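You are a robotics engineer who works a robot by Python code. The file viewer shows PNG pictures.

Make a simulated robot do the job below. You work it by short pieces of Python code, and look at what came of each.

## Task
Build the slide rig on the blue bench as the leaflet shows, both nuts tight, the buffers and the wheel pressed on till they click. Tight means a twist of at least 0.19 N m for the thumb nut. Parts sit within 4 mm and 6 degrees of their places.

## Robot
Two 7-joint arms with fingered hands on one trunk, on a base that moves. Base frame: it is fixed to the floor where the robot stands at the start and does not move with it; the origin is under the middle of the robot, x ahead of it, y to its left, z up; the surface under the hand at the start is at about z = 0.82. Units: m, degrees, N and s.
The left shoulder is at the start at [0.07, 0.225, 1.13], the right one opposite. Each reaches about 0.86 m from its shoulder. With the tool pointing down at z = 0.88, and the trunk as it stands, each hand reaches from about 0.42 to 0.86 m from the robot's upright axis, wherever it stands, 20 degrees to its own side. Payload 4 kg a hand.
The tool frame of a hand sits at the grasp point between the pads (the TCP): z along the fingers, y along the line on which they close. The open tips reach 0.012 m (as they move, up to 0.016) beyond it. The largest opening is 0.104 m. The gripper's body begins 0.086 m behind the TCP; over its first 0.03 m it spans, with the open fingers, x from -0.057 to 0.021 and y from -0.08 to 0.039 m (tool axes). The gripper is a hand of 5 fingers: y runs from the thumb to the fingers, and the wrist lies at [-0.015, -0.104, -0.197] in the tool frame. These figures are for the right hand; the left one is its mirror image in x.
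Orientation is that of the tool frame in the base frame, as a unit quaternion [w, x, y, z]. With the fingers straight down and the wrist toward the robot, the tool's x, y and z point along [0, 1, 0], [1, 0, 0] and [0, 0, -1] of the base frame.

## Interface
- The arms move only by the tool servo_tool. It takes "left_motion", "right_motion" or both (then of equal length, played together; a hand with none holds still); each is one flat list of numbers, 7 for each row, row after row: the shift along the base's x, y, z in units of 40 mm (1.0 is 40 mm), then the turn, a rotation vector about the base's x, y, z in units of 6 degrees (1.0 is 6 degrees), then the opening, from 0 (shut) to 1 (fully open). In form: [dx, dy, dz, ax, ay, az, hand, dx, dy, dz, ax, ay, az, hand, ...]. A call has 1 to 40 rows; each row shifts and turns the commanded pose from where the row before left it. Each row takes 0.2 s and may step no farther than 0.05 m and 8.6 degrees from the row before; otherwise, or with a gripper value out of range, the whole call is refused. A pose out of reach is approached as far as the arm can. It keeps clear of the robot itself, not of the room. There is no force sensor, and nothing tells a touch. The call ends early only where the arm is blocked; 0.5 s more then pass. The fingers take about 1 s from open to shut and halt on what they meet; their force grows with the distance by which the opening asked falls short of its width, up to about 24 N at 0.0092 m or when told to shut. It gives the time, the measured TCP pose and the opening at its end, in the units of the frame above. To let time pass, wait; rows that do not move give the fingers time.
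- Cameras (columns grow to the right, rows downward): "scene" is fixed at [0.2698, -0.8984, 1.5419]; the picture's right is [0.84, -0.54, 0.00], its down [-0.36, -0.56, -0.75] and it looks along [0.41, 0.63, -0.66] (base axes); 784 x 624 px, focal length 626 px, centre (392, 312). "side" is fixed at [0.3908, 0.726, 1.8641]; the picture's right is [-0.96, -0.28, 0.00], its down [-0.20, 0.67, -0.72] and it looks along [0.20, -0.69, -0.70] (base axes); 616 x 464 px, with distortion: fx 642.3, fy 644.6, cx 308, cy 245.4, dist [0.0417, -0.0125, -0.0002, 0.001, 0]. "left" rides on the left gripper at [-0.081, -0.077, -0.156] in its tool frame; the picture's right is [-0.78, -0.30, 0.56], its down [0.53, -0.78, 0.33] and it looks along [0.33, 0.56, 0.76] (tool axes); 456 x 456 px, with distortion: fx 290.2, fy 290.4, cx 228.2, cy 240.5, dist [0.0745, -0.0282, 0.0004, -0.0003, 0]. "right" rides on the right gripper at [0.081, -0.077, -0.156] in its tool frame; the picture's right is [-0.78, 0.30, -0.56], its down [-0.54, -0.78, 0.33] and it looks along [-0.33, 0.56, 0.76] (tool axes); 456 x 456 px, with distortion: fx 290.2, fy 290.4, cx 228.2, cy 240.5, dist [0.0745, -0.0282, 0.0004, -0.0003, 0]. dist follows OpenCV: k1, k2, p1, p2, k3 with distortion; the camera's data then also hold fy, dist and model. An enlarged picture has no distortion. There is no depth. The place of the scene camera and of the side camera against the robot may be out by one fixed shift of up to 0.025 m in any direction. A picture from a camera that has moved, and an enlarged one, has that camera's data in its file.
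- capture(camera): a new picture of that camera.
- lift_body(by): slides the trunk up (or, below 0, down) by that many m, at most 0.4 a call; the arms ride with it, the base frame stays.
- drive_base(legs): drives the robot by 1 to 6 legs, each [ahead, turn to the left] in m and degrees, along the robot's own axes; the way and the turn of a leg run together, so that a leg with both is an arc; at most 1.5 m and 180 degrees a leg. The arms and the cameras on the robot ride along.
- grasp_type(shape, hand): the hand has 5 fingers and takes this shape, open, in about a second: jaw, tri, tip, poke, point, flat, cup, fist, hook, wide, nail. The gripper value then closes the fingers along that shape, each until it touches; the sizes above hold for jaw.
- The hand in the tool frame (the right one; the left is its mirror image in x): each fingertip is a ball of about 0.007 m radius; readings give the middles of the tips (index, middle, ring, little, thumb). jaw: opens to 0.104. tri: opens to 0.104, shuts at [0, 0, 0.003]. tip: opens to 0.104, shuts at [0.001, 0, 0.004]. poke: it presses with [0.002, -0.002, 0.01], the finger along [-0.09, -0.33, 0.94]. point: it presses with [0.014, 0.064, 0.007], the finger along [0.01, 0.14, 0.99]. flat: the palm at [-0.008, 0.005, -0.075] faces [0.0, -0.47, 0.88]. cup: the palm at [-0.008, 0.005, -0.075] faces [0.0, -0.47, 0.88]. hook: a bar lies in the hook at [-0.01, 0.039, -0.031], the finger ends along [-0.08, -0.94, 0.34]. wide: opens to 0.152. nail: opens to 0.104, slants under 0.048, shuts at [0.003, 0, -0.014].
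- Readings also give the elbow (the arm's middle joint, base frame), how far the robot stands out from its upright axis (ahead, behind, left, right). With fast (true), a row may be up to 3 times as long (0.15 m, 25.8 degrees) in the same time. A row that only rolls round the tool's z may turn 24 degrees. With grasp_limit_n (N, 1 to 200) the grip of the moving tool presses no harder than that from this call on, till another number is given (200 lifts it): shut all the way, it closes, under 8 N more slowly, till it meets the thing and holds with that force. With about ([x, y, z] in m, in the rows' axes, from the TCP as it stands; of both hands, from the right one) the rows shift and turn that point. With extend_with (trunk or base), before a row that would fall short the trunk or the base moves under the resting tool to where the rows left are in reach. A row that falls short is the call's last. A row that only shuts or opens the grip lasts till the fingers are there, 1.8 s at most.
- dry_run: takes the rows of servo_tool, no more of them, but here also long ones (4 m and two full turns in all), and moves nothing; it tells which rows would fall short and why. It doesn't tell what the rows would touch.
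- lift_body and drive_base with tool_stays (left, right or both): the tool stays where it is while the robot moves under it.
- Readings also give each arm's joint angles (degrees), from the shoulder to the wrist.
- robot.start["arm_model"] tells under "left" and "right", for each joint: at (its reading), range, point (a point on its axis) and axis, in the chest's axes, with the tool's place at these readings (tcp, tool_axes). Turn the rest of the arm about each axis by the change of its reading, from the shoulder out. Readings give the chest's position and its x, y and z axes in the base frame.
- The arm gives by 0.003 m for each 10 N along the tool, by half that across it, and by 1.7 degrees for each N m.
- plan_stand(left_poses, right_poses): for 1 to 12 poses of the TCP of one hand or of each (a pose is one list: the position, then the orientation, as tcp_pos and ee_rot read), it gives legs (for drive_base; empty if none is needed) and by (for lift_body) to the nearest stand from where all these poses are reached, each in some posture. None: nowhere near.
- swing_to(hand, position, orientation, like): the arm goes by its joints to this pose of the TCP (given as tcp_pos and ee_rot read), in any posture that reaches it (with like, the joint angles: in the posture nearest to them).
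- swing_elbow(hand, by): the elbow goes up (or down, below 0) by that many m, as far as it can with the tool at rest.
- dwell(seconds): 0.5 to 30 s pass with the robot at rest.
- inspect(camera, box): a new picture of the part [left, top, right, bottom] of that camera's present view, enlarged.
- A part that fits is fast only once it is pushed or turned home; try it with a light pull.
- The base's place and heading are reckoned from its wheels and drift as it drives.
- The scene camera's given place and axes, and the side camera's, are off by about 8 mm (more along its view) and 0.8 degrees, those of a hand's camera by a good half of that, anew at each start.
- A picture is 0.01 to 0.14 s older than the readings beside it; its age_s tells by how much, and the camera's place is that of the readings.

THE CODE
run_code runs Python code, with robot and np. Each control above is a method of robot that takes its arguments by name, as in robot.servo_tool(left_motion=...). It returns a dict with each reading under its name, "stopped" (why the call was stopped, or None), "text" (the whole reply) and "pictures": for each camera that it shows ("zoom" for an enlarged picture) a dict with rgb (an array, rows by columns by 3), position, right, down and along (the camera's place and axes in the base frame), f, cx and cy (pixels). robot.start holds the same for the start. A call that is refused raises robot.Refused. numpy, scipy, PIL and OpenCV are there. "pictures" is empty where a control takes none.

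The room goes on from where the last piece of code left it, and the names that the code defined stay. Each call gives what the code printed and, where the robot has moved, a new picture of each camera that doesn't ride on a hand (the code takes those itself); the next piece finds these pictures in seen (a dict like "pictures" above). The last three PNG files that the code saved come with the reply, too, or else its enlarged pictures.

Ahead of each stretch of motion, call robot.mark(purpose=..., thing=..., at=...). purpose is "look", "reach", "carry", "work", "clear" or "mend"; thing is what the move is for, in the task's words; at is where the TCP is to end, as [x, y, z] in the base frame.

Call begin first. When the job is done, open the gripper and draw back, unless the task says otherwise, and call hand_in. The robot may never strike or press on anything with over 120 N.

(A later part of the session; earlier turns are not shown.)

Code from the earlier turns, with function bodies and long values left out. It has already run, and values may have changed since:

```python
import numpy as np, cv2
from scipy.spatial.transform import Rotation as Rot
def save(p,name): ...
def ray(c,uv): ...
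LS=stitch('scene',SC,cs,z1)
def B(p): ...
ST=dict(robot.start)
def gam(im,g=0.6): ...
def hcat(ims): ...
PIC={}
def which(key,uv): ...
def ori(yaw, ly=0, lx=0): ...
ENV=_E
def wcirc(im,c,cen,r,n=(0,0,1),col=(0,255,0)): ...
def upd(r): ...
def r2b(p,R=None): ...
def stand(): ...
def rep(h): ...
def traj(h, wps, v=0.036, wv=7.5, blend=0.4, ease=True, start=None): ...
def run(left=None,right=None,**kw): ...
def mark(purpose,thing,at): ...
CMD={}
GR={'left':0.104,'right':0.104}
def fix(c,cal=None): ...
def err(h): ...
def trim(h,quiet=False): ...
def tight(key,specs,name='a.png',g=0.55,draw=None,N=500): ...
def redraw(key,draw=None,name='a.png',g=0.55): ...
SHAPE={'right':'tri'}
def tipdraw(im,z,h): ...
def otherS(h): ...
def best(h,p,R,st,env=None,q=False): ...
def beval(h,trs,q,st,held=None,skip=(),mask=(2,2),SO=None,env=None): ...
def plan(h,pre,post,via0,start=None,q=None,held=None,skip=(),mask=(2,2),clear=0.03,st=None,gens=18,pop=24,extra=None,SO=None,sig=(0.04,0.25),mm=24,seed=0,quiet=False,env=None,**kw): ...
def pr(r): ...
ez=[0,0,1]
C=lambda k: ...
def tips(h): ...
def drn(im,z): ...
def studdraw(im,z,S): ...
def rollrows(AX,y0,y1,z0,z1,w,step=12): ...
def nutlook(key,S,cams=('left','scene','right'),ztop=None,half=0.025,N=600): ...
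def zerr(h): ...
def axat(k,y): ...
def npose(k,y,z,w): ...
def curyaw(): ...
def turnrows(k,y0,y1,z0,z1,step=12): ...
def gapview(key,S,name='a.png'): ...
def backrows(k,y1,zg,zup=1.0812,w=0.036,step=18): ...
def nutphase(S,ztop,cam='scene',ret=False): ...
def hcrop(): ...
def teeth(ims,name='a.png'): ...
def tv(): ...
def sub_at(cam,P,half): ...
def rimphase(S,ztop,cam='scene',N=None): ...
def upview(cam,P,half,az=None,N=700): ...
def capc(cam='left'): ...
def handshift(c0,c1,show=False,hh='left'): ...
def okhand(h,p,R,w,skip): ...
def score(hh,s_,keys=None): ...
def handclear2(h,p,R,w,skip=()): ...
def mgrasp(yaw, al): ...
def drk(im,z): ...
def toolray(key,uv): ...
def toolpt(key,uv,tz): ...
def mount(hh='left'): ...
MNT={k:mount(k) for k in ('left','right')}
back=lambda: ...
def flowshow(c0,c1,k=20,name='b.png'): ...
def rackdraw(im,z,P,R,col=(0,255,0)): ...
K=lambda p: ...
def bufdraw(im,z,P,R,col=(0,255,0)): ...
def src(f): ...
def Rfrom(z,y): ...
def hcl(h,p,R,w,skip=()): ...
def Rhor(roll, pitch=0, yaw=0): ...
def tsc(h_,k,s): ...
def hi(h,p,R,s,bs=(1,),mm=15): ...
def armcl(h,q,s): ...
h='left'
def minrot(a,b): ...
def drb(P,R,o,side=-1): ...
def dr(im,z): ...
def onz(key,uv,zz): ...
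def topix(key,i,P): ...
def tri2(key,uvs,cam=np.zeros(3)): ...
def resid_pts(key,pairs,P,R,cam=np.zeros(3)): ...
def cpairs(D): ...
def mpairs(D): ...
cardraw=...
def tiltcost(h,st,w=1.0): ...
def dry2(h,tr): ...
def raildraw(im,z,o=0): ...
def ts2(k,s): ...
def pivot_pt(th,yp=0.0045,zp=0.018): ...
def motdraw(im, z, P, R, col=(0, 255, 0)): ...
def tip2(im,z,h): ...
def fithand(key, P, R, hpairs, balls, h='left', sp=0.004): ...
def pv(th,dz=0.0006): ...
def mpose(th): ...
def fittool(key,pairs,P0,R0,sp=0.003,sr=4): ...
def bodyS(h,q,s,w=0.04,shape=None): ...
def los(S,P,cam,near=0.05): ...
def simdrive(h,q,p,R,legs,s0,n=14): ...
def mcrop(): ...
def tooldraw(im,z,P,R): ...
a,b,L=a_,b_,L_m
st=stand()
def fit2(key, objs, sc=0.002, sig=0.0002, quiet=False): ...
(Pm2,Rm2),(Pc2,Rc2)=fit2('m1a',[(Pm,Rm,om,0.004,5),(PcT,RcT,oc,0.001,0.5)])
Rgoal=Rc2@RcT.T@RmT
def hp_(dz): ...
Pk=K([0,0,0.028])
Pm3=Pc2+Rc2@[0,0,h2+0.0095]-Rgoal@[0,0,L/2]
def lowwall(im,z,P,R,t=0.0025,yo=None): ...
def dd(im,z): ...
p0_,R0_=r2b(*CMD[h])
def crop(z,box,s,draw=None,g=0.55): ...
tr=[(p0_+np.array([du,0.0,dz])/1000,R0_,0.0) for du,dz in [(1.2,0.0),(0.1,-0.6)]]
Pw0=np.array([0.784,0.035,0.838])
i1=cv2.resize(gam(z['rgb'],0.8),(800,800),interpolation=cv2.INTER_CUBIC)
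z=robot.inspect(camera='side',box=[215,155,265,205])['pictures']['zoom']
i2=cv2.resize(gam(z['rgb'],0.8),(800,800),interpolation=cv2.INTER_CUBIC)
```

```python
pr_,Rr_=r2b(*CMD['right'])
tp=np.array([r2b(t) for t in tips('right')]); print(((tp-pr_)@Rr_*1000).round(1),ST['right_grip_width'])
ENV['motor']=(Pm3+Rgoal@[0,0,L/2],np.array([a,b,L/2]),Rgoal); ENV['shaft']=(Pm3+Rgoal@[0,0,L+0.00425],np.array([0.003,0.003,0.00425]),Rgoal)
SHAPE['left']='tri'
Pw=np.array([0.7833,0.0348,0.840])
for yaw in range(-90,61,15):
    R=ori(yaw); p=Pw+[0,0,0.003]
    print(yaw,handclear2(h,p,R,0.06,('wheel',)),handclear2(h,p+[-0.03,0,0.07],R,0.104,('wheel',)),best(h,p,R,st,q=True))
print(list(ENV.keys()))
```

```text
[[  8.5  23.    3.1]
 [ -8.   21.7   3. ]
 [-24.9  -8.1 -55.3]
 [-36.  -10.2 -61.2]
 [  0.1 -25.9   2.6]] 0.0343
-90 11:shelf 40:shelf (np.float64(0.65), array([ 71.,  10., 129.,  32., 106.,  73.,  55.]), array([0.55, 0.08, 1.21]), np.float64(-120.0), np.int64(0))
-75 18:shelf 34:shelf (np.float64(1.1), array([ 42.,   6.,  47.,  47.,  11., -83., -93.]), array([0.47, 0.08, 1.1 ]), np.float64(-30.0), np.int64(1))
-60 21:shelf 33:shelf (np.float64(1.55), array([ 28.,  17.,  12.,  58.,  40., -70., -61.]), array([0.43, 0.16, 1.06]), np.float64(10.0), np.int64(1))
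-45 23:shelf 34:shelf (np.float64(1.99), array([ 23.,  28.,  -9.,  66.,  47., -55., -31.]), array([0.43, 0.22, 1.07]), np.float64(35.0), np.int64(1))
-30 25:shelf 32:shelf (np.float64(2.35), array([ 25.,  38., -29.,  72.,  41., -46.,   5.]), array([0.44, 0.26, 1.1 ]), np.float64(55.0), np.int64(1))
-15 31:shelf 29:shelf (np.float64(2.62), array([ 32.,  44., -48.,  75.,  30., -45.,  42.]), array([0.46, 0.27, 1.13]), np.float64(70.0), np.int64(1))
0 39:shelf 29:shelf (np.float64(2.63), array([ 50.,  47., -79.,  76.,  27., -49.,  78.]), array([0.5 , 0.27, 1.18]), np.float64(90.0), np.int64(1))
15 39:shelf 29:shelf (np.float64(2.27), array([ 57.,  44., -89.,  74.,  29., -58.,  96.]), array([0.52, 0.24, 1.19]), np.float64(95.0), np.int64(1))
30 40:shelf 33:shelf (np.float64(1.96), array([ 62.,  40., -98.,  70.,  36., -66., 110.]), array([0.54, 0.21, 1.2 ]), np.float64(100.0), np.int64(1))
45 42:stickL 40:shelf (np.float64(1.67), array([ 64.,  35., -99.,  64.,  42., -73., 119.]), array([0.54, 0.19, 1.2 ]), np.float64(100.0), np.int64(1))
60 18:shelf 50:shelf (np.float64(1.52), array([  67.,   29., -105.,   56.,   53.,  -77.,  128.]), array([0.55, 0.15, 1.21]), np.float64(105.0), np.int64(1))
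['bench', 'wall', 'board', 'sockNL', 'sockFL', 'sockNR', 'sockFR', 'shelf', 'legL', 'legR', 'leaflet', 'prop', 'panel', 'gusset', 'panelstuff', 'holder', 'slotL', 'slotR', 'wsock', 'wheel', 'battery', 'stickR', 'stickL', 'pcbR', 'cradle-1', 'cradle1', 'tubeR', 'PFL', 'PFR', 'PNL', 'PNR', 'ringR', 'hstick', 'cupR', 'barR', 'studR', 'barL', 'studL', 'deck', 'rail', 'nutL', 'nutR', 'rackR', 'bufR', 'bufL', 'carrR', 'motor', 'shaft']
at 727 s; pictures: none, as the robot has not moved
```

```python
SHAPE.pop('left',None)
p_,R_=r2b(*CMD[h]); yawW=-35; RW=ori(yawW)
Hov=Pw+[-0.012,0,0.062]
s0=(p_+[0,0,0.0008],R_,0.058)
pre=[(p_+[-0.004,0,0.022],R_,0.06,0.6)]
via=[(np.array([0.60,-0.24,1.20]),ori(-75,-55)),(np.array([0.70,-0.03,1.06]),ori(-50,-20))]
tr1,q1=plan(h,pre,[(Hov,RW,0.08,0.8)],via,start=s0,mask=(3,0),SO=otherS(h),gens=25,clear=0.03)
for k,(p,R,w) in enumerate(tr1): print(k,p.round(3),round(w,3),handclear2(h,p,R,w),np.degrees(plan.last['Q'][k]).round(),plan.last['mv'][k].round())
SHAPE['left']='tri'
RP=Rhor(168); PwT=K([-0.0285,0,0.0288]); ppre=PwT-RP@[0,0,0.003]+[-0.022,0,0.003]
HW=np.array([[0.016*np.cos(t),0.016*np.sin(t),0.003,0.007] for t in np.radians(np.arange(0,360,45))]+[[0,0,0.008,0.006]])
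pg=Pw+[0,0,0.003]
via=[(np.array([0.68,-0.05,1.08]),ori(-50,-25)),(np.array([0.54,-0.25,1.17]),ori(-80,-70))]
tr2,q2=plan(h,[(pg+[-0.003,0,0.04],RW,0.0,0.6)],[(ppre+[-0.015,0,0.015],RP,0.0,0.8),(ppre,RP,0.0,0.5)],via,start=(pg,RW,0.044),q=q1,held=HW,skip=('wheel',),mask=(3,3),SO=otherS(h),gens=25)
for k,(p,R,w) in enumerate(tr2): print(k,p.round(3),handclear2(h,p,R,0.044,('wheel',)),np.degrees(plan.last['Q'][k]).round(),plan.last['mv'][k].round())
SHAPE.pop('left')
```

```text
left plan cost 96 {'m': 37, 'mend': 49, 'hand': 19, 'arm': 80, 'body': 80, 'other': 376, 'travel': 253, 'jump': 9, 'n': 16, 'e': 0} qend [ 67.  58. -98.  83.  59. -28.  33.]
0 [ 0.6   -0.325  1.1  ] 0.059 9:carrR [  82.    9. -114.  104.   -9.  -83.   30.] 32.0
1 [ 0.61  -0.316  1.11 ] 0.06 7:motor [  83.   12. -112.  106.   -6.  -82.   31.] 33.0
2 [ 0.635 -0.298  1.109] 0.062 9:motor [  83.   16. -109.  106.   -2.  -78.   33.] 37.0
3 [ 0.662 -0.28   1.105] 0.063 20:motor [  84.   21. -106.  105.    2.  -74.   35.] 41.0
4 [ 0.689 -0.261  1.1  ] 0.064 30:barL [  84.   25. -104.  104.    8.  -69.   36.] 43.0
5 [ 0.715 -0.242  1.096] 0.066 25:barL [  84.   28. -102.  101.   14.  -64.   36.] 45.0
6 [ 0.735 -0.222  1.088] 0.067 24:barL [  84.   31. -100.   99.   20.  -60.   36.] 47.0
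7 [ 0.741 -0.201  1.077] 0.068 36:barL [ 84.  34. -99.  98.  27. -59.  36.] 48.0
8 [ 0.744 -0.179  1.064] 0.07 33:barL [ 84.  36. -98.  97.  33. -59.  36.] 49.0
9 [ 0.746 -0.157  1.051] 0.071 34:barL [ 83.  38. -97.  96.  39. -58.  35.] 50.0
10 [ 0.748 -0.132  1.035] 0.073 40:barL [ 82.  41. -97.  94.  45. -56.  34.] 50.0
11 [ 0.753 -0.095  1.007] 0.075 62:shelf [ 79.  46. -96.  93.  48. -52.  35.] 51.0
12 [ 0.76  -0.049  0.97 ] 0.077 49:shelf [ 75.  52. -96.  92.  49. -44.  37.] 51.0
13 [ 0.766 -0.002  0.932] 0.078 28:shelf [ 70.  56. -97.  88.  52. -35.  36.] 50.0
14 [0.77  0.029 0.907] 0.08 20:shelf [ 67.  58. -97.  84.  57. -29.  34.] 50.0
15 [0.771 0.035 0.902] 0.08 18:shelf [ 67.  58. -98.  83.  59. -28.  33.] 49.0
left plan cost 49 {'m': 25, 'mend': 25, 'hand': 30, 'arm': 77, 'body': 80, 'other': 346, 'travel': 384, 'jump': 13, 'n': 17, 'e': 0} qend [  61.    7. -106.  100.  -40.  -90.   22.]
0 [0.782 0.034 0.855] 15:shelf [ 63.  53. -99.  73.  60. -21.  30.] 48.0
1 [0.777 0.024 0.889] 16:shelf [ 65.  56. -97.  80.  53. -26.  34.] 50.0
2 [0.77  0.005 0.915] 28:shelf [ 66.  57. -96.  87.  44. -30.  37.] 51.0
3 [ 0.763 -0.016  0.937] 39:shelf [ 67.  57. -95.  92.  36. -33.  38.] 52.0
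4 [ 0.756 -0.036  0.958] 59:shelf [ 68.  57. -94.  97.  31. -36.  38.] 53.0
5 [ 0.749 -0.057  0.98 ] 69:shelf [ 69.  56. -94. 101.  26. -39.  36.] 53.0
6 [ 0.741 -0.076  1.001] 72:barL [ 70.  55. -94. 105.  20. -43.  36.] 49.0
7 [ 0.733 -0.093  1.022] 53:barL [ 69.  53. -93. 109.  12. -49.  37.] 45.0
8 [ 0.724 -0.11   1.043] 40:barL [ 69.  51. -93. 113.   4. -56.  38.] 41.0
9 [ 0.714 -0.127  1.064] 35:barL [ 69.  48. -93. 115.  -3. -62.  37.] 39.0
10 [ 0.705 -0.144  1.085] 33:barL [ 69.  45. -94. 117. -10. -67.  35.] 37.0
11 [ 0.696 -0.16   1.106] 42:barL [ 69.  42. -95. 118. -16. -72.  33.] 36.0
12 [ 0.687 -0.177  1.127] 46:barL [ 70.  39. -97. 118. -22. -75.  30.] 36.0
13 [ 0.674 -0.198  1.145] 30:barL [ 70.  35. -99. 117. -27. -79.  27.] 36.0
14 [ 0.614 -0.258  1.133] 23:barL [  67.   22. -102.  112.  -35.  -87.   23.] 28.0
15 [ 0.556 -0.319  1.099] 19:carrR [  62.    9. -106.  102.  -39.  -90.   22.] 25.0
16 [ 0.551 -0.326  1.091] 17:rackR [  61.    7. -106.  100.  -40.  -90.   22.] 25.0
at 727 s; pictures: none, as the robot has not moved
```

```python
def show(h,tr,q,held=None,skip=(),start=None,w=None):
    r=beval(h,[tr],q,stand(),held,skip,(0,0),otherS(h))[0]; pr(r)
    pp=[(r2b(*CMD[h]) if start is None else start)]+list(tr)
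    for k,(p,R,w_) in enumerate(tr):
        print(k,p.round(3),'step',round(np.linalg.norm(p-pp[k][0])*1000),round(np.degrees(np.linalg.norm(Rot.from_matrix(R@pp[k][1].T).as_rotvec())),1),round(w_,3),handclear2(h,p,R,w or w_,skip),np.degrees(r['Q'][k]).round(),r['mv'][k].round())
    return r
q=np.radians(ST['left_joint angles'])
yawW=-30; RW=ori(yawW); Hov=Pw+[-0.018,0,0.060]
wps=[(p_+[-0.008,0,0.03],R_,0.06,0.6),(np.array([0.60,-0.21,1.175]),ori(-72,-55),0.07,1),(np.array([0.70,-0.02,1.05]),ori(-42,-16),0.08,1),(Hov,RW,0.09,0.9)]
tr1=traj(h,wps,start=s0); r1=show(h,tr1,q,start=s0)
```

```text
{'m': 21, 'mend': 60, 'hand': 23, 'arm': 80, 'body': 80, 'other': 363, 'travel': 334, 'jump': 11, 'n': 16, 'e': 0} [ 59.  59. -87.  85.  49. -34.  41.]
0 [ 0.597 -0.324  1.104] step 9 0.4 0.059 9:motor [  82.    9. -114.  105.   -9.  -83.   30.] 32.0
1 [ 0.594 -0.31   1.127] step 28 3.6 0.061 20:motor [  84.   11. -110.  110.   -3.  -86.   28.] 29.0
2 [ 0.595 -0.283  1.143] step 32 7.0 0.064 36:motor [  86.   15. -106.  114.    4.  -89.   28.] 26.0
3 [ 0.597 -0.254  1.156] step 32 7.4 0.066 50:motor [  87.   19. -101.  118.   12.  -92.   28.] 23.0
4 [ 0.6   -0.225  1.167] step 31 7.4 0.069 71:motor [ 88.  23. -96. 121.  20. -94.  29.] 21.0
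5 [ 0.608 -0.196  1.164] step 30 7.3 0.071 79:bufL [ 87.  28. -93. 123.  24. -94.  31.] 21.0
6 [ 0.623 -0.167  1.147] step 37 7.4 0.072 66:nutL [ 84.  34. -91. 124.  26. -92.  34.] 23.0
7 [ 0.638 -0.138  1.128] step 38 7.4 0.074 63:nutL [ 82.  40. -90. 124.  28. -88.  36.] 27.0
8 [ 0.653 -0.109  1.109] step 38 7.4 0.075 69:barL [ 79.  46. -88. 123.  30. -83.  38.] 31.0
9 [ 0.668 -0.08   1.09 ] step 38 7.4 0.077 80:PFL [ 77.  51. -87. 122.  33. -77.  40.] 32.0
10 [ 0.683 -0.052  1.071] step 38 7.4 0.078 80:PFL [ 75.  56. -85. 119.  37. -71.  41.] 35.0
11 [ 0.7   -0.024  1.045] step 41 7.4 0.08 80:PFL [ 72.  60. -85. 114.  41. -64.  41.] 40.0
12 [ 0.722 -0.002  0.999] step 56 7.4 0.083 80:PFL [ 68.  62. -85. 107.  42. -54.  42.] 47.0
13 [0.746 0.018 0.945] step 63 7.3 0.087 51:shelf [ 63.  61. -86.  96.  44. -43.  43.] 58.0
14 [0.762 0.032 0.908] step 43 5.0 0.089 31:shelf [ 60.  59. -87.  87.  48. -35.  42.] 60.0
15 [0.765 0.035 0.9  ] step 9 1.0 0.09 26:shelf [ 59.  59. -87.  85.  49. -34.  41.] 60.0
at 727 s; pictures: none, as the robot has not moved
```

```python
wps=[(p_+[-0.006,0,0.028],R_,0.06,0.014),(np.array([0.62,-0.20,1.165]),ori(-70,-52),0.07),(np.array([0.71,-0.02,1.04]),ori(-42,-15),0.08),(Hov,RW,0.09)]
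tr1=traj(h,wps,start=s0); r1=show(h,tr1,q,start=s0)
SHAPE['left']='tri'
print(handclear2(h,Hov,RW,0.104))
pg=Pw+[0,0,0.003]
trd=traj(h,[(pg+[0,0,0.03],RW,0.062,0.015),(pg,RW,0.058,0.008)],start=(Hov,RW,0.104)); rd=show(h,trd,r1['Q'][-1],skip=('wheel',),start=(Hov,RW))
wps=[(pg+[-0.003,0,0.04],RW,0.0,0.012),(np.array([0.69,-0.04,1.06]),ori(-45,-20),0.0),(np.array([0.56,-0.23,1.165]),ori(-75,-62),0.0),(ppre+[-0.012,0.004,0.02],RP,0.0,0.025),(ppre,RP,0.0,0.012)]
tr2=traj(h,wps,start=(pg,RW,0.0)); r2=show(h,tr2,rd['Q'][-1],held=HW,skip=('wheel',),start=(pg,RW),w=0.044)
SHAPE.pop('left')
```

```text
{'m': 24, 'mend': 59, 'hand': 16, 'arm': 80, 'body': 80, 'other': 369, 'travel': 316, 'jump': 8, 'n': 20, 'e': 0} [ 60.  59. -88.  85.  49. -33.  42.]
0 [ 0.599 -0.326  1.097] step 2 0.0 0.058 7:carrR [  82.    9. -114.  104.  -10.  -83.   31.] 32.0
1 [ 0.597 -0.326  1.106] step 9 0.0 0.059 10:motor [  82.    9. -114.  105.   -9.  -83.   30.] 32.0
2 [ 0.595 -0.322  1.119] step 13 1.0 0.06 17:motor [  84.   10. -112.  107.   -7.  -84.   29.] 31.0
3 [ 0.598 -0.303  1.13 ] step 22 5.0 0.062 23:motor [  85.   13. -109.  110.   -2.  -86.   29.] 29.0
4 [ 0.604 -0.275  1.139] step 30 7.3 0.064 33:motor [  86.   17. -105.  114.    5.  -88.   29.] 27.0
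5 [ 0.61  -0.247  1.149] step 30 7.4 0.066 46:motor [  87.   21. -101.  117.   13.  -90.   29.] 25.0
6 [ 0.616 -0.219  1.158] step 30 7.4 0.068 68:motor [ 87.  25. -96. 120.  20. -91.  29.] 24.0
7 [ 0.625 -0.191  1.156] step 29 7.1 0.07 74:nutL [ 87.  30. -93. 121.  26. -91.  31.] 24.0
8 [ 0.638 -0.164  1.14 ] step 34 6.9 0.072 66:nutL [ 85.  35. -92. 122.  27. -88.  33.] 27.0
9 [ 0.652 -0.137  1.121] step 36 7.0 0.074 62:barL [ 82.  41. -90. 122.  29. -84.  36.] 31.0
10 [ 0.665 -0.11   1.102] step 36 7.0 0.075 65:barL [ 80.  46. -89. 121.  31. -80.  38.] 33.0
11 [ 0.679 -0.083  1.083] step 36 7.0 0.077 80:PFL [ 78.  51. -88. 119.  34. -74.  39.] 35.0
12 [ 0.692 -0.055  1.065] step 36 7.0 0.078 80:PFL [ 76.  56. -87. 116.  37. -69.  40.] 38.0
13 [ 0.706 -0.03   1.045] step 35 6.7 0.08 80:PFL [ 74.  59. -86. 113.  41. -63.  40.] 41.0
14 [ 0.719 -0.012  1.018] step 34 5.2 0.082 80:PFL [ 71.  61. -87. 109.  43. -57.  41.] 45.0
15 [0.731 0.001 0.987] step 36 4.3 0.084 72:shelf [ 68.  62. -87. 104.  43. -51.  42.] 50.0
16 [0.743 0.013 0.956] step 36 4.3 0.086 57:shelf [ 65.  61. -87.  98.  44. -45.  43.] 56.0
17 [0.755 0.025 0.925] step 35 4.2 0.088 39:shelf [ 62.  60. -88.  91.  46. -38.  43.] 59.0
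18 [0.764 0.033 0.904] step 24 2.9 0.09 29:shelf [ 60.  59. -88.  86.  49. -34.  42.] 59.0
19 [0.765 0.035 0.9  ] step 5 0.6 0.09 26:shelf [ 60.  59. -88.  85.  49. -33.  42.] 59.0
24:shelf
{'m': 57, 'mend': 57, 'hand': 9, 'arm': 80, 'body': 80, 'other': 506, 'travel': 41, 'jump': 3, 'n': 9, 'e': 0} [ 56.  52. -90.  72.  52. -25.  38.]
0 [0.766 0.035 0.899] step 2 0.0 0.102 24:shelf [ 60.  59. -88.  85.  50. -33.  41.] 59.0
1 [0.771 0.035 0.892] step 9 0.0 0.091 21:shelf [ 60.  58. -89.  83.  50. -32.  40.] 58.0
2 [0.778 0.035 0.881] step 13 0.0 0.074 13:shelf [ 59.  56. -89.  79.  51. -30.  39.] 58.0
3 [0.783 0.035 0.871] step 11 0.0 0.063 9:shelf [ 59.  55. -89.  77.  52. -29.  38.] 58.0
4 [0.783 0.035 0.863] step 8 0.0 0.061 11:shelf [ 58.  54. -90.  75.  52. -28.  38.] 57.0
5 [0.783 0.035 0.856] step 7 0.0 0.06 16:shelf [ 57.  53. -90.  74.  52. -27.  38.] 57.0
6 [0.783 0.035 0.848] step 7 0.0 0.059 21:shelf [ 57.  52. -90.  73.  52. -26.  38.] 57.0
7 [0.783 0.035 0.844] step 5 0.0 0.058 25:shelf [ 56.  52. -90.  72.  52. -26.  38.] 57.0
8 [0.783 0.035 0.843] step 1 0.0 0.058 25:shelf [ 56.  52. -90.  72.  52. -25.  38.] 57.0
{'m': 11, 'mend': 14, 'hand': 8, 'arm': 80, 'body': 80, 'other': 322, 'travel': 410, 'jump': 9, 'n': 26, 'e': 0} [  79.   -2. -126.  100.  -21. -101.   41.]
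0 [0.783 0.035 0.844] step 1 0.0 0.0 24:shelf [ 57.  52. -90.  72.  52. -26.  38.] 57.0
1 [0.783 0.035 0.852] step 7 0.0 0.0 19:shelf [ 57.  53. -90.  74.  52. -27.  38.] 57.0
2 [0.782 0.035 0.863] step 11 0.0 0.0 12:shelf [ 58.  54. -89.  76.  52. -28.  38.] 58.0
3 [0.781 0.034 0.875] step 12 0.1 0.0 11:shelf [ 59.  55. -89.  78.  52. -29.  38.] 58.0
4 [0.775 0.03  0.893] step 19 1.5 0.0 18:shelf [ 60.  57. -89.  82.  49. -33.  40.] 58.0
5 [0.762 0.019 0.92 ] step 32 3.6 0.0 34:shelf [ 62.  58. -88.  90.  45. -38.  42.] 59.0
6 [0.747 0.007 0.949] step 35 4.1 0.0 52:shelf [ 64.  60. -88.  97.  42. -45.  43.] 57.0
7 [ 0.732 -0.005  0.978] step 35 4.1 0.0 77:shelf [ 67.  60. -88. 103.  40. -51.  43.] 51.0
8 [ 0.717 -0.017  1.006] step 35 4.1 0.0 80:PFL [ 70.  60. -87. 108.  40. -57.  43.] 46.0
9 [ 0.703 -0.03   1.035] step 35 4.1 0.0 80:PFL [ 73.  59. -87. 113.  39. -63.  42.] 41.0
10 [ 0.687 -0.046  1.06 ] step 33 4.9 0.0 80:PFL [ 75.  57. -87. 117.  38. -70.  41.] 37.0
11 [ 0.67  -0.07   1.076] step 34 6.5 0.0 80:PFL [ 77.  53. -88. 121.  34. -76.  41.] 33.0
12 [ 0.652 -0.096  1.091] step 35 7.0 0.0 71:nutL [ 78.  48. -89. 124.  30. -81.  41.] 30.0
13 [ 0.634 -0.122  1.105] step 35 7.0 0.0 52:nutL [ 80.  42. -91. 125.  26. -87.  40.] 28.0
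14 [ 0.616 -0.148  1.12 ] step 35 7.0 0.0 39:nutL [ 82.  36. -93. 126.  23. -92.  39.] 23.0
15 [ 0.599 -0.174  1.134] step 35 7.0 0.0 44:nutL [ 83.  30. -95. 126.  21. -97.  37.] 18.0
16 [ 0.581 -0.2    1.148] step 35 7.0 0.0 58:nutL [  85.   23.  -97.  126.   19. -100.   34.] 15.0
17 [ 0.565 -0.225  1.158] step 31 6.8 0.0 68:motor [  87.   18.  -99.  124.   16. -103.   32.] 12.0
18 [ 0.556 -0.247  1.155] step 24 6.7 0.0 56:motor [  87.   13. -104.  122.    9. -103.   32.] 12.0
19 [ 0.552 -0.267  1.143] step 24 7.1 0.0 43:motor [  86.    9. -110.  119.    0. -103.   34.] 12.0
20 [ 0.547 -0.288  1.131] step 24 7.2 0.0 38:shaft [  84.    5. -116.  114.   -8. -104.   36.] 11.0
21 [ 0.543 -0.308  1.119] step 24 7.0 0.0 35:shaft [  83.    1. -121.  109.  -15. -104.   38.] 11.0
22 [ 0.542 -0.321  1.108] step 17 4.4 0.0 36:carrR [  81.   -1. -124.  104.  -19. -103.   39.] 12.0
23 [ 0.547 -0.325  1.099] step 11 0.8 0.0 26:rackR [  80.   -2. -125.  102.  -20. -102.   40.] 13.0
24 [ 0.55  -0.326  1.092] step 7 0.0 0.0 18:rackR [  80.   -2. -126.  100.  -21. -101.   41.] 14.0
25 [ 0.551 -0.326  1.091] step 1 0.0 0.0 17:rackR [  79.   -2. -126.  100.  -21. -101.   41.] 14.0
at 727 s; pictures: none, as the robot has not moved
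```

```python
SHAPE['left']='tri'
for yaw in (-30,-20,-10,0,10):
    R=ori(yaw); print(yaw,[handclear2(h,pg+[du,0,dz],R,w,('wheel',)) for du,dz,w in [(-0.02,0.057,0.104),(-0.006,0.035,0.065),(0,0.02,0.06),(0,0.01,0.06),(0,0,0.058)]])
for roll in (150,160,168,175,180,186):
    R=Rhor(roll); p=PwT-R@[0,0,0.003]
    print(roll,handclear2(h,p,R,0.044),handclear2(h,p,R,0.044,('carrR','motor','shaft')),handclear2(h,p,R,0.058,('carrR','motor','shaft')),best(h,p,R,st,q=True),best(h,p+[-0.02,0,0],R,st))
SHAPE.pop('left')
```

```text
-30 ['26:shelf', '14:shelf', '11:shelf', '17:shelf', '25:shelf']
-20 ['23:shelf', '20:shelf', '16:shelf', '21:shelf', '29:shelf']
-10 ['22:shelf', '26:shelf', '22:shelf', '27:shelf', '33:shelf']
0 ['23:shelf', '29:shelf', '29:shelf', '33:shelf', '39:shelf']
10 ['22:shelf', '29:shelf', '30:shelf', '34:shelf', '39:shelf']
150 -1:rackR -1:rackR -5:rackR (np.float64(1.26), array([ 38.,   8., -82.,  92., -70., -72.,  32.]), array([0.44, 0.08, 1.07]), np.float64(50.0), np.int64(1)) 1.2337704631848074
160 2:carrR 3:rackR 1:rackR (np.float64(1.29), array([ 38.,  10., -82.,  95., -63., -70.,  19.]), array([0.44, 0.08, 1.07]), np.float64(50.0), np.int64(1)) 1.2791444141759698
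168 3:carrR 7:rackR 6:rackR (np.float64(1.32), array([ 39.,  10., -81.,  98., -56., -69.,   8.]), array([0.45, 0.08, 1.07]), np.float64(50.0), np.int64(1)) 1.2992143446750217
175 3:carrR 8:rackR 8:rackR (np.float64(1.34), array([ 43.,  11., -84.,  99., -48., -72.,   2.]), array([0.47, 0.08, 1.09]), np.float64(55.0), np.int64(1)) 1.3036476824540628
180 2:carrR 5:rackR 5:rackR (np.float64(1.35), array([ 51.,  11., -92., 100., -39., -78.,   2.]), array([0.49, 0.07, 1.12]), np.float64(65.0), np.int64(1)) 1.2993042820196
186 2:carrR 2:rackR 1:rackR (np.float64(1.34), array([ 52.,  11., -91., 101., -34., -79.,  -5.]), array([0.5 , 0.06, 1.13]), np.float64(65.0), np.int64(1)) 1.2860531747143353
at 727 s; pictures: none, as the robot has not moved
```

```python
yawW=-5; RW=ori(yawW); Hov=Pw+[-0.022,0,0.055]
wps=[(p_+[-0.006,0,0.028],R_,0.06,0.014),(np.array([0.62,-0.20,1.165]),ori(-65,-50),0.07),(np.array([0.705,-0.02,1.04]),ori(-28,-15),0.085),(Hov,RW,0.10)]
tr1=traj(h,wps,start=s0); r1=beval(h,[tr1],q,st,None,(),(3,0),otherS(h))[0]; pr(r1); print(dry2(h,tr1))
assert r1['hand']>0.015 and r1['m']>15
mark('clear','motor',p_+[-0.006,0,0.028])
run(left=[(p_+[0,0,0.0008],R_,0.0),(p_+[0,0,0.0008],R_,0.058)])
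tight('m3',[('scene',Pk,0.045),('left',Pk,0.045)],name='a.png',N=700)
print(((np.array([r2b(t) for t in tips(h)])-p_)*1000).round(1))
```

```text
{'m': 19, 'mend': 62, 'hand': 28, 'arm': 80, 'body': 80, 'other': 369, 'travel': 324, 'jump': 7, 'n': 21, 'e': 0} [ 53.  55. -80.  89.  31. -53.  74.]
every row is in reach
left t=728.5 tcp [ 0.5985 -0.3268  1.095 ] err mm [-0.9 -1.3  0.1] deg [-0.03  0.17 -0.19] w 0.0582 q [81.5, 9.1, -114.4, 103.5, -9.8, -82.3, 30.6] el [0.553 0.03  1.27 ]
[[  2.5 -36.7   1.4]
 [-46.6   5.5  18.9]
 [-50.6   8.3  36. ]
 [-53.8  10.3  49.8]
 [  3.2  36.2  -0.9]]
at 728 s; pictures: scene, side, a.png
```

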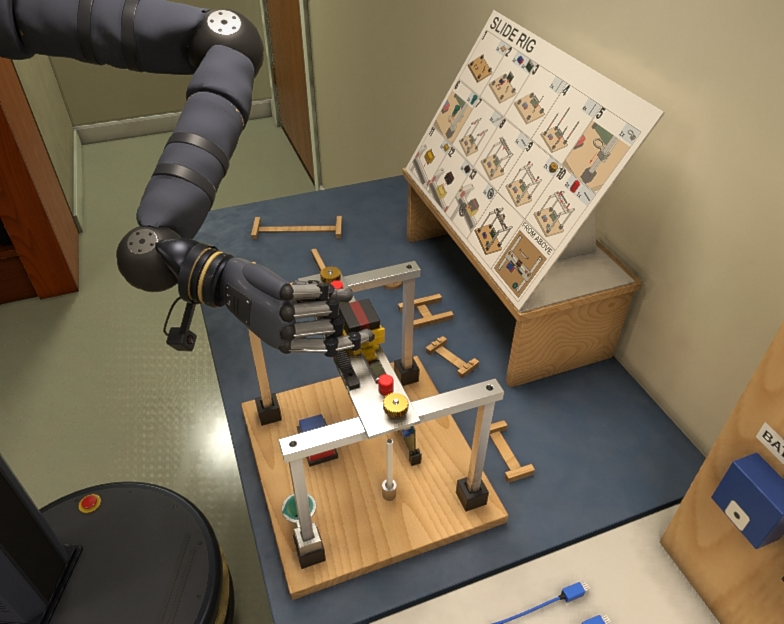

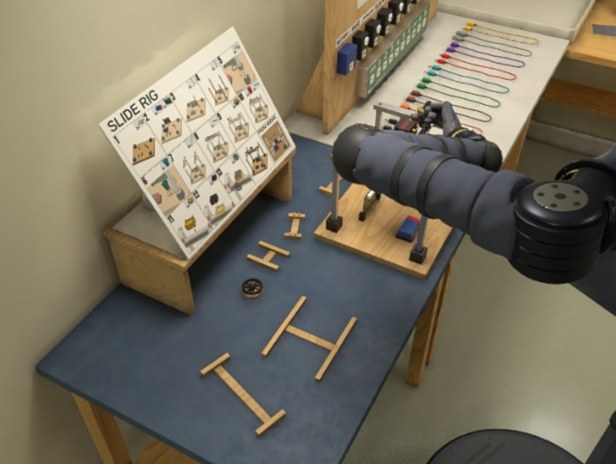

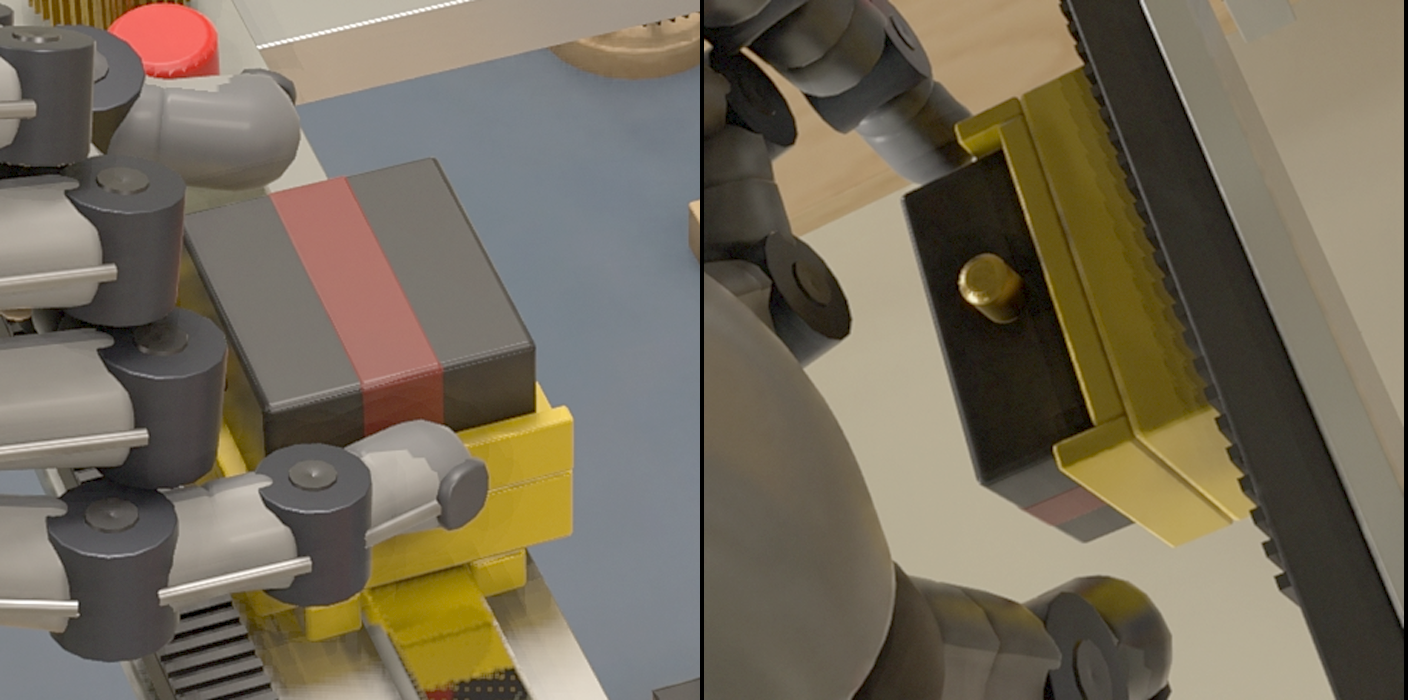

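```python
mark('reach','wheel',Pw+[0,0,0.003])
run(left=tr1); trim(h)
upd(robot.grasp_type(shape='tri',hand='left')); GR[h]=0.104
rep(h); err(h)
tight('w1',[('left',Pw,0.04),('side',Pw,0.05)],name='a.png',N=800)
tight('m4',[('scene',Pk,0.045),('side',Pk,0.045)],name='b.png',N=800)
tight('w1s',[('scene',Pw+[0,0,0.03],0.08)],name='c.png',N=800)
```

```text
left t=733.1 tcp [0.7607 0.0342 0.897 ] err mm [-0.6 -0.6  2. ] deg [-0.24 -0.1   0.09] w 0.0897 q [52.9, 55.0, -79.5, 89.2, 30.4, -53.1, 74.6] el [0.498 0.299 1.209]
left reading-cmd [-0.5 -0.4  1.5] [-0.24 -0.09  0.09]
left t=734.3 tcp [0.7606 0.0345 0.897 ] err mm [-0.5 -0.2  1.5] deg [-0.07 -0.14  0.06] w 0.1000 q [52.9, 55.0, -79.6, 89.3, 30.3, -53.2, 74.6] el [0.499 0.302 1.206]
left reading-cmd (bench axes) [[-0.5, -0.2, 1.5], [-1.2, -0.8, 1.7], [0.2, 0.7, -0.6]] mean [-0.5 -0.1  0.9]
at 734 s; pictures: scene, side, a.png, b.png, c.png
```

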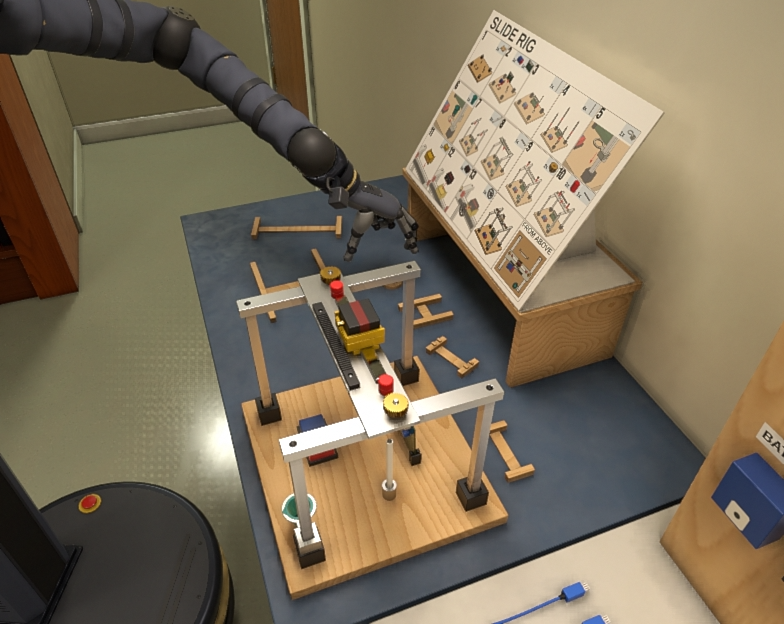

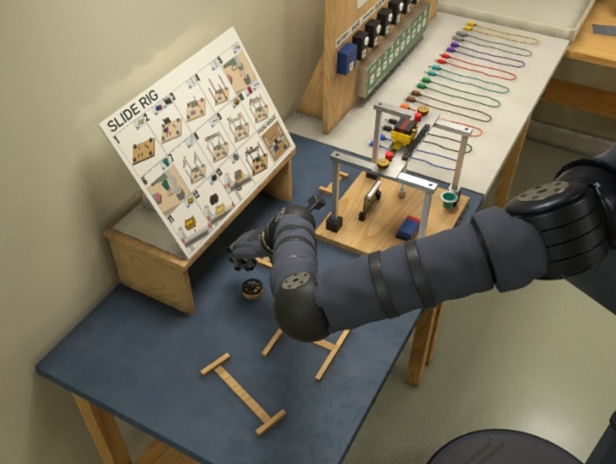

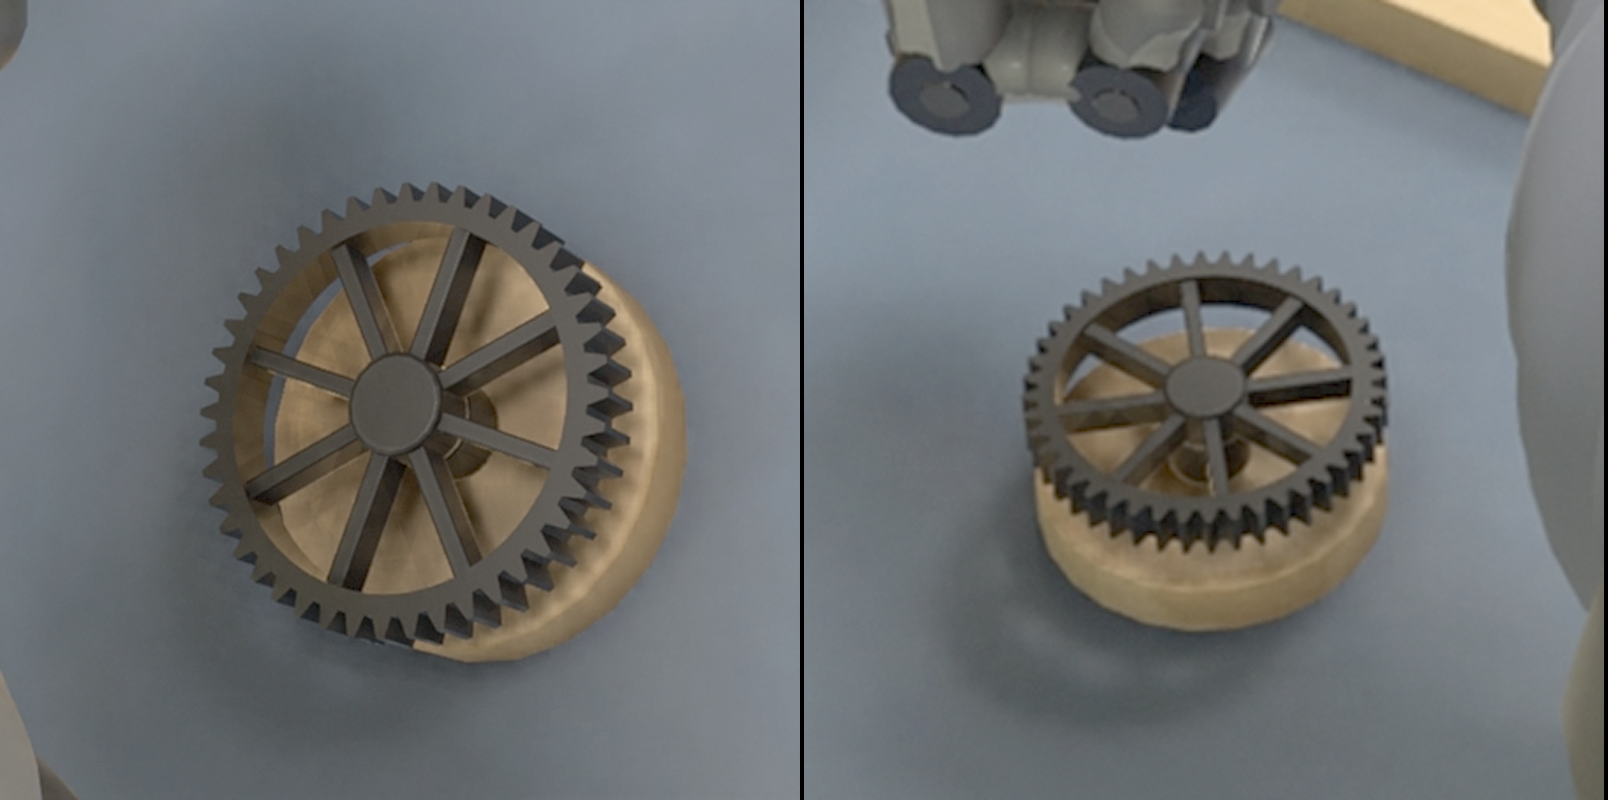

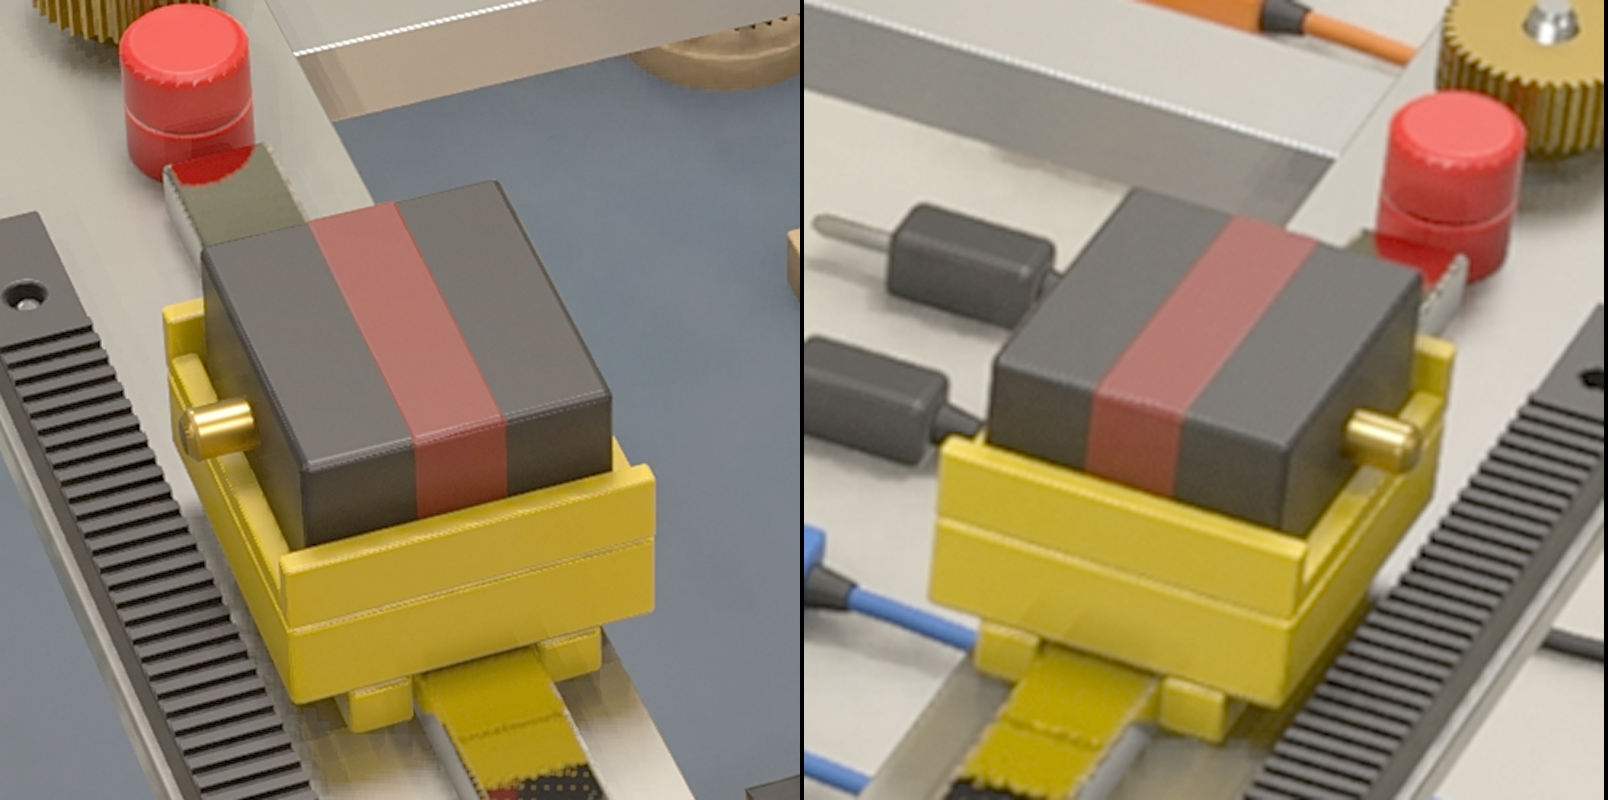

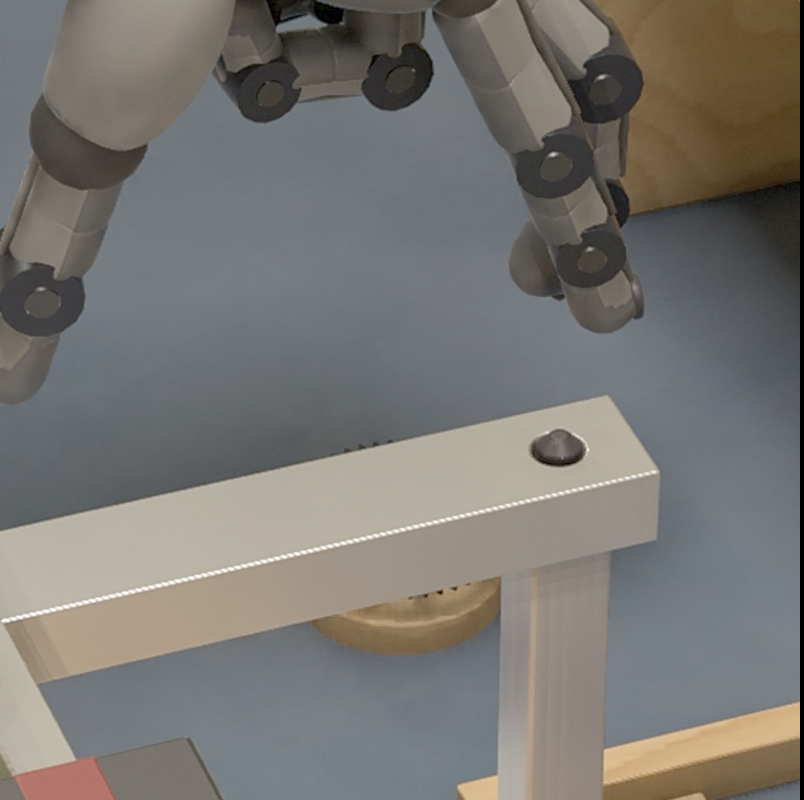

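```python
Pwt=np.array([0.7833,0.0348,0.8431])
inS=[(1200,276),(1088,325),(1053,390),(1110,475),(1220,496),(1318,455),(1357,380),(1302,298)]
inL=[(420,222),(333,250),(247,346),(232,425),(245,485),(327,582),(385,595),(484,563),(560,457),(567,410),(558,319),(487,237)]
tipL=[(434,181),(327,210),(240,293),(200,411),(215,502),(253,578),(490,195)]
def onplane(key,uv,P,n,cam=np.zeros(3)):
    z,u=which(key,uv); cf=fix(z); c=B(cf['position']); d=B(cf['position']+ray(cf,u))-c; c=c+cam
    return c+d*((np.array(P)-c)@n)/(d@n)
X=np.array([onplane('w1',uv,Pwt,ez) for uv in inS]); print('side inner r',(np.linalg.norm(X-Pwt,axis=1)*1000).round(1),onplane('w1',(1206,386),Pwt,ez))
X=np.array([onplane('w1',uv,Pwt,ez) for uv in [(1203,251),(1024,400),(1388,375)]]); print('side tips r',(np.linalg.norm(X-Pwt,axis=1)*1000).round(1))
ri=0.0189
ow=[('p',(0,0,0.0004),(396,403),(1206,386)),('c',(0,0,0),(0,0,1),ri,*inS,*inL)]
(Pw2,Rw2),=fit2('w1',[(Pwt,np.eye(3),ow,0.0005,0.5)],sc=0.004)
X=np.array([onplane('w1',uv,Pw2,ez,fit2.cam['left']) for uv in tipL]); print('left tips r',(np.linalg.norm(X-Pw2,axis=1)*1000).round(1))
def wheeldraw(im,z,P,R,col=(0,255,0)):
    # P: centre of the closed face; R[:,2] points out of that face
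    n=R[:,2]; wcirc(im,z,P,RWH,n,col); wcirc(im,z,P-n*TWH,RWH,n,(0,255,255)); wcirc(im,z,P,ri,n,col); wcirc(im,z,P,0.0051,n,col); wcirc(im,z,P-n*LWH,0.0051,n,(255,0,255))
RWH,TWH,LWH=0.0228,0.006,0.0125
redraw('w1',lambda im,z: wheeldraw(im,z,Pw2-fit2.cam[z['cam']],Rw2),name='a.png')
redraw('w1s',lambda im,z:(tipdraw(im,z,h),wheeldraw(im,z,Pw2,Rw2)),name='b.png')
```

```text
side inner r [18.6 18.4 18.9 18.2 18.4 18.5 18.8 18.5] [0.7832 0.0347 0.8431]
side tips r [22.8 22.4 22.7]
obj 0 [0.7833 0.0348 0.843 ] d [ 0.  -0.  -0.1] [ 0.7  0.1 -0. ] sd [0.4 0.4 0.5] [0.4 0.4 0.5]
cams [-0.  -0.5  2.7  0.   0.   0.  -0.   0.1  0. ] 
 res [-0.2  0.2 -0.   0.1  0.1 -0.  -0.1 -0.2  0.  -0.2 -0.2 -0.2 -0.1 -0.1 -0.1 -0.2  0.4  0.2 -0.2 -0.1 -0.   0.1  0.1 -0.2  0.   0.1]
left tips r [23.2 23.  23.3 23.4 22.6 23.  22.9]
at 734 s; pictures: a.png, b.png
```

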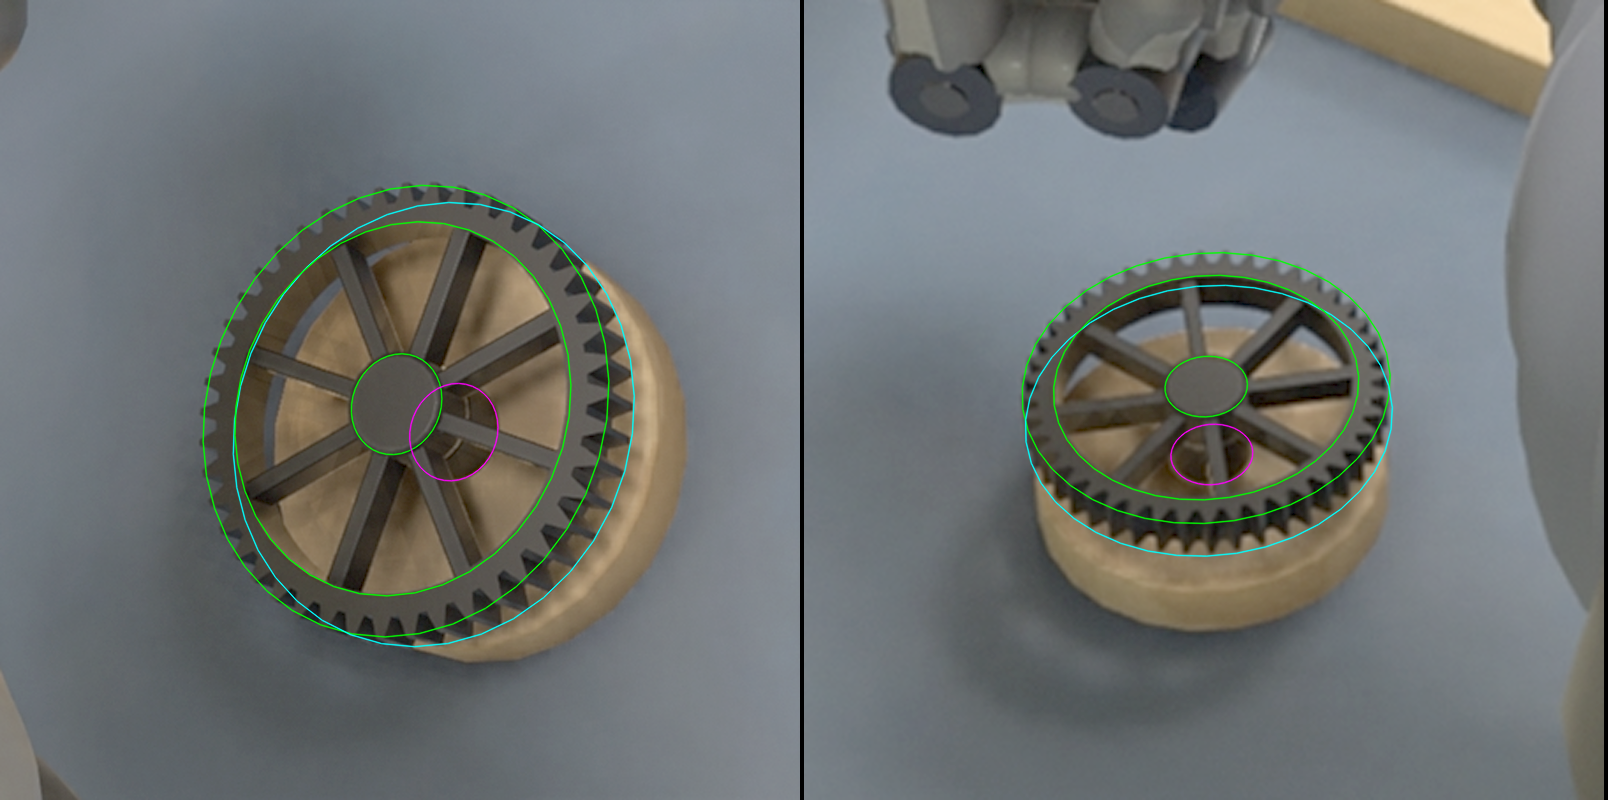

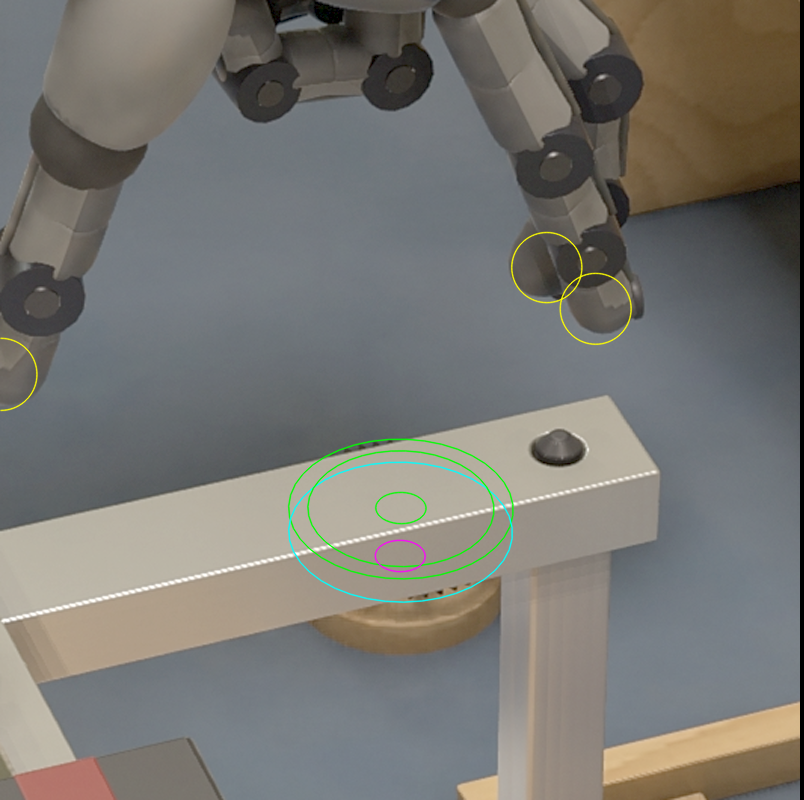

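```python
ri=0.01855; RWH=0.0226; TWH=0.0057
ow=[('p',(0,0,0.0004),(396,403),(1206,386)),('c',(0,0,0),(0,0,1),ri,*inS,*inL)]
(Pw2,Rw2),=fit2('w1',[(Pwt,np.eye(3),ow,0.0005,0.3)],sc=0.004)
z=PIC['w1'][0][0]; cf=fix(z); camb=B(cf['position']); p_,R_=r2b(*CMD[h]); print('cam pic - cam cmd',(camb-(p_+R_@MNT['left'][0]))*1000)
print('real - cmd by hand cam',(camb+fit2.cam['left']-(p_+R_@MNT['left'][0]))*1000)
tb=np.array([r2b(t) for t in tips(h)]); print(((tb-p_)@R_*1000).round(1))
for i,uv in [(0,(602,299)),(1,(545,260)),(4,(9,369))]:
    z,u=which('w1s',uv); cf=fix(z); c=B(cf['position']); d=B(cf['position']+ray(cf,u))-c; d/=np.linalg.norm(d)
    print(i,'ray - reading',((c+d*((tb[i]-c)@d))-tb[i]).round(4)*1000,d.round(2))
```

```text
obj 0 [0.7833 0.0348 0.8431] d [-0. -0.  0.] [ 0.2 -0.1  0. ] sd [0.4 0.4 0.5] [0.3 0.3 0.3]
cams [ 1.9  0.9 -1.1  0.   0.  -0.   0.   0.  -0. ] 
 res [-0.2  0.2 -0.   0.1  0.1 -0.   0.  -0.1  0.2 -0.1 -0.1 -0.   0.1 -0.  -0.1 -0.3  0.4  0.3 -0.2 -0.1 -0.1  0.1  0.1 -0.2  0.1  0.1]
cam pic - cam cmd [-0.5219 -0.5521  0.7544]
real - cmd by hand cam [ 1.3526  0.3195 -0.3181]
[[ -9.   58.6   2.3]
 [  9.3  54.2   4. ]
 [ 25.6  -7.8 -55.7]
 [ 36.3  -8.7 -63.2]
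 [  0.2 -59.4   1.3]]
0 ray - reading [1.6 0.5 1.5] [ 0.33  0.74 -0.58]
1 ray - reading [0.  0.9 1.1] [ 0.32  0.75 -0.58]
4 ray - reading [1.8 0.  0.7] [ 0.23  0.77 -0.59]
at 734 s; pictures: none, as the robot has not moved
```

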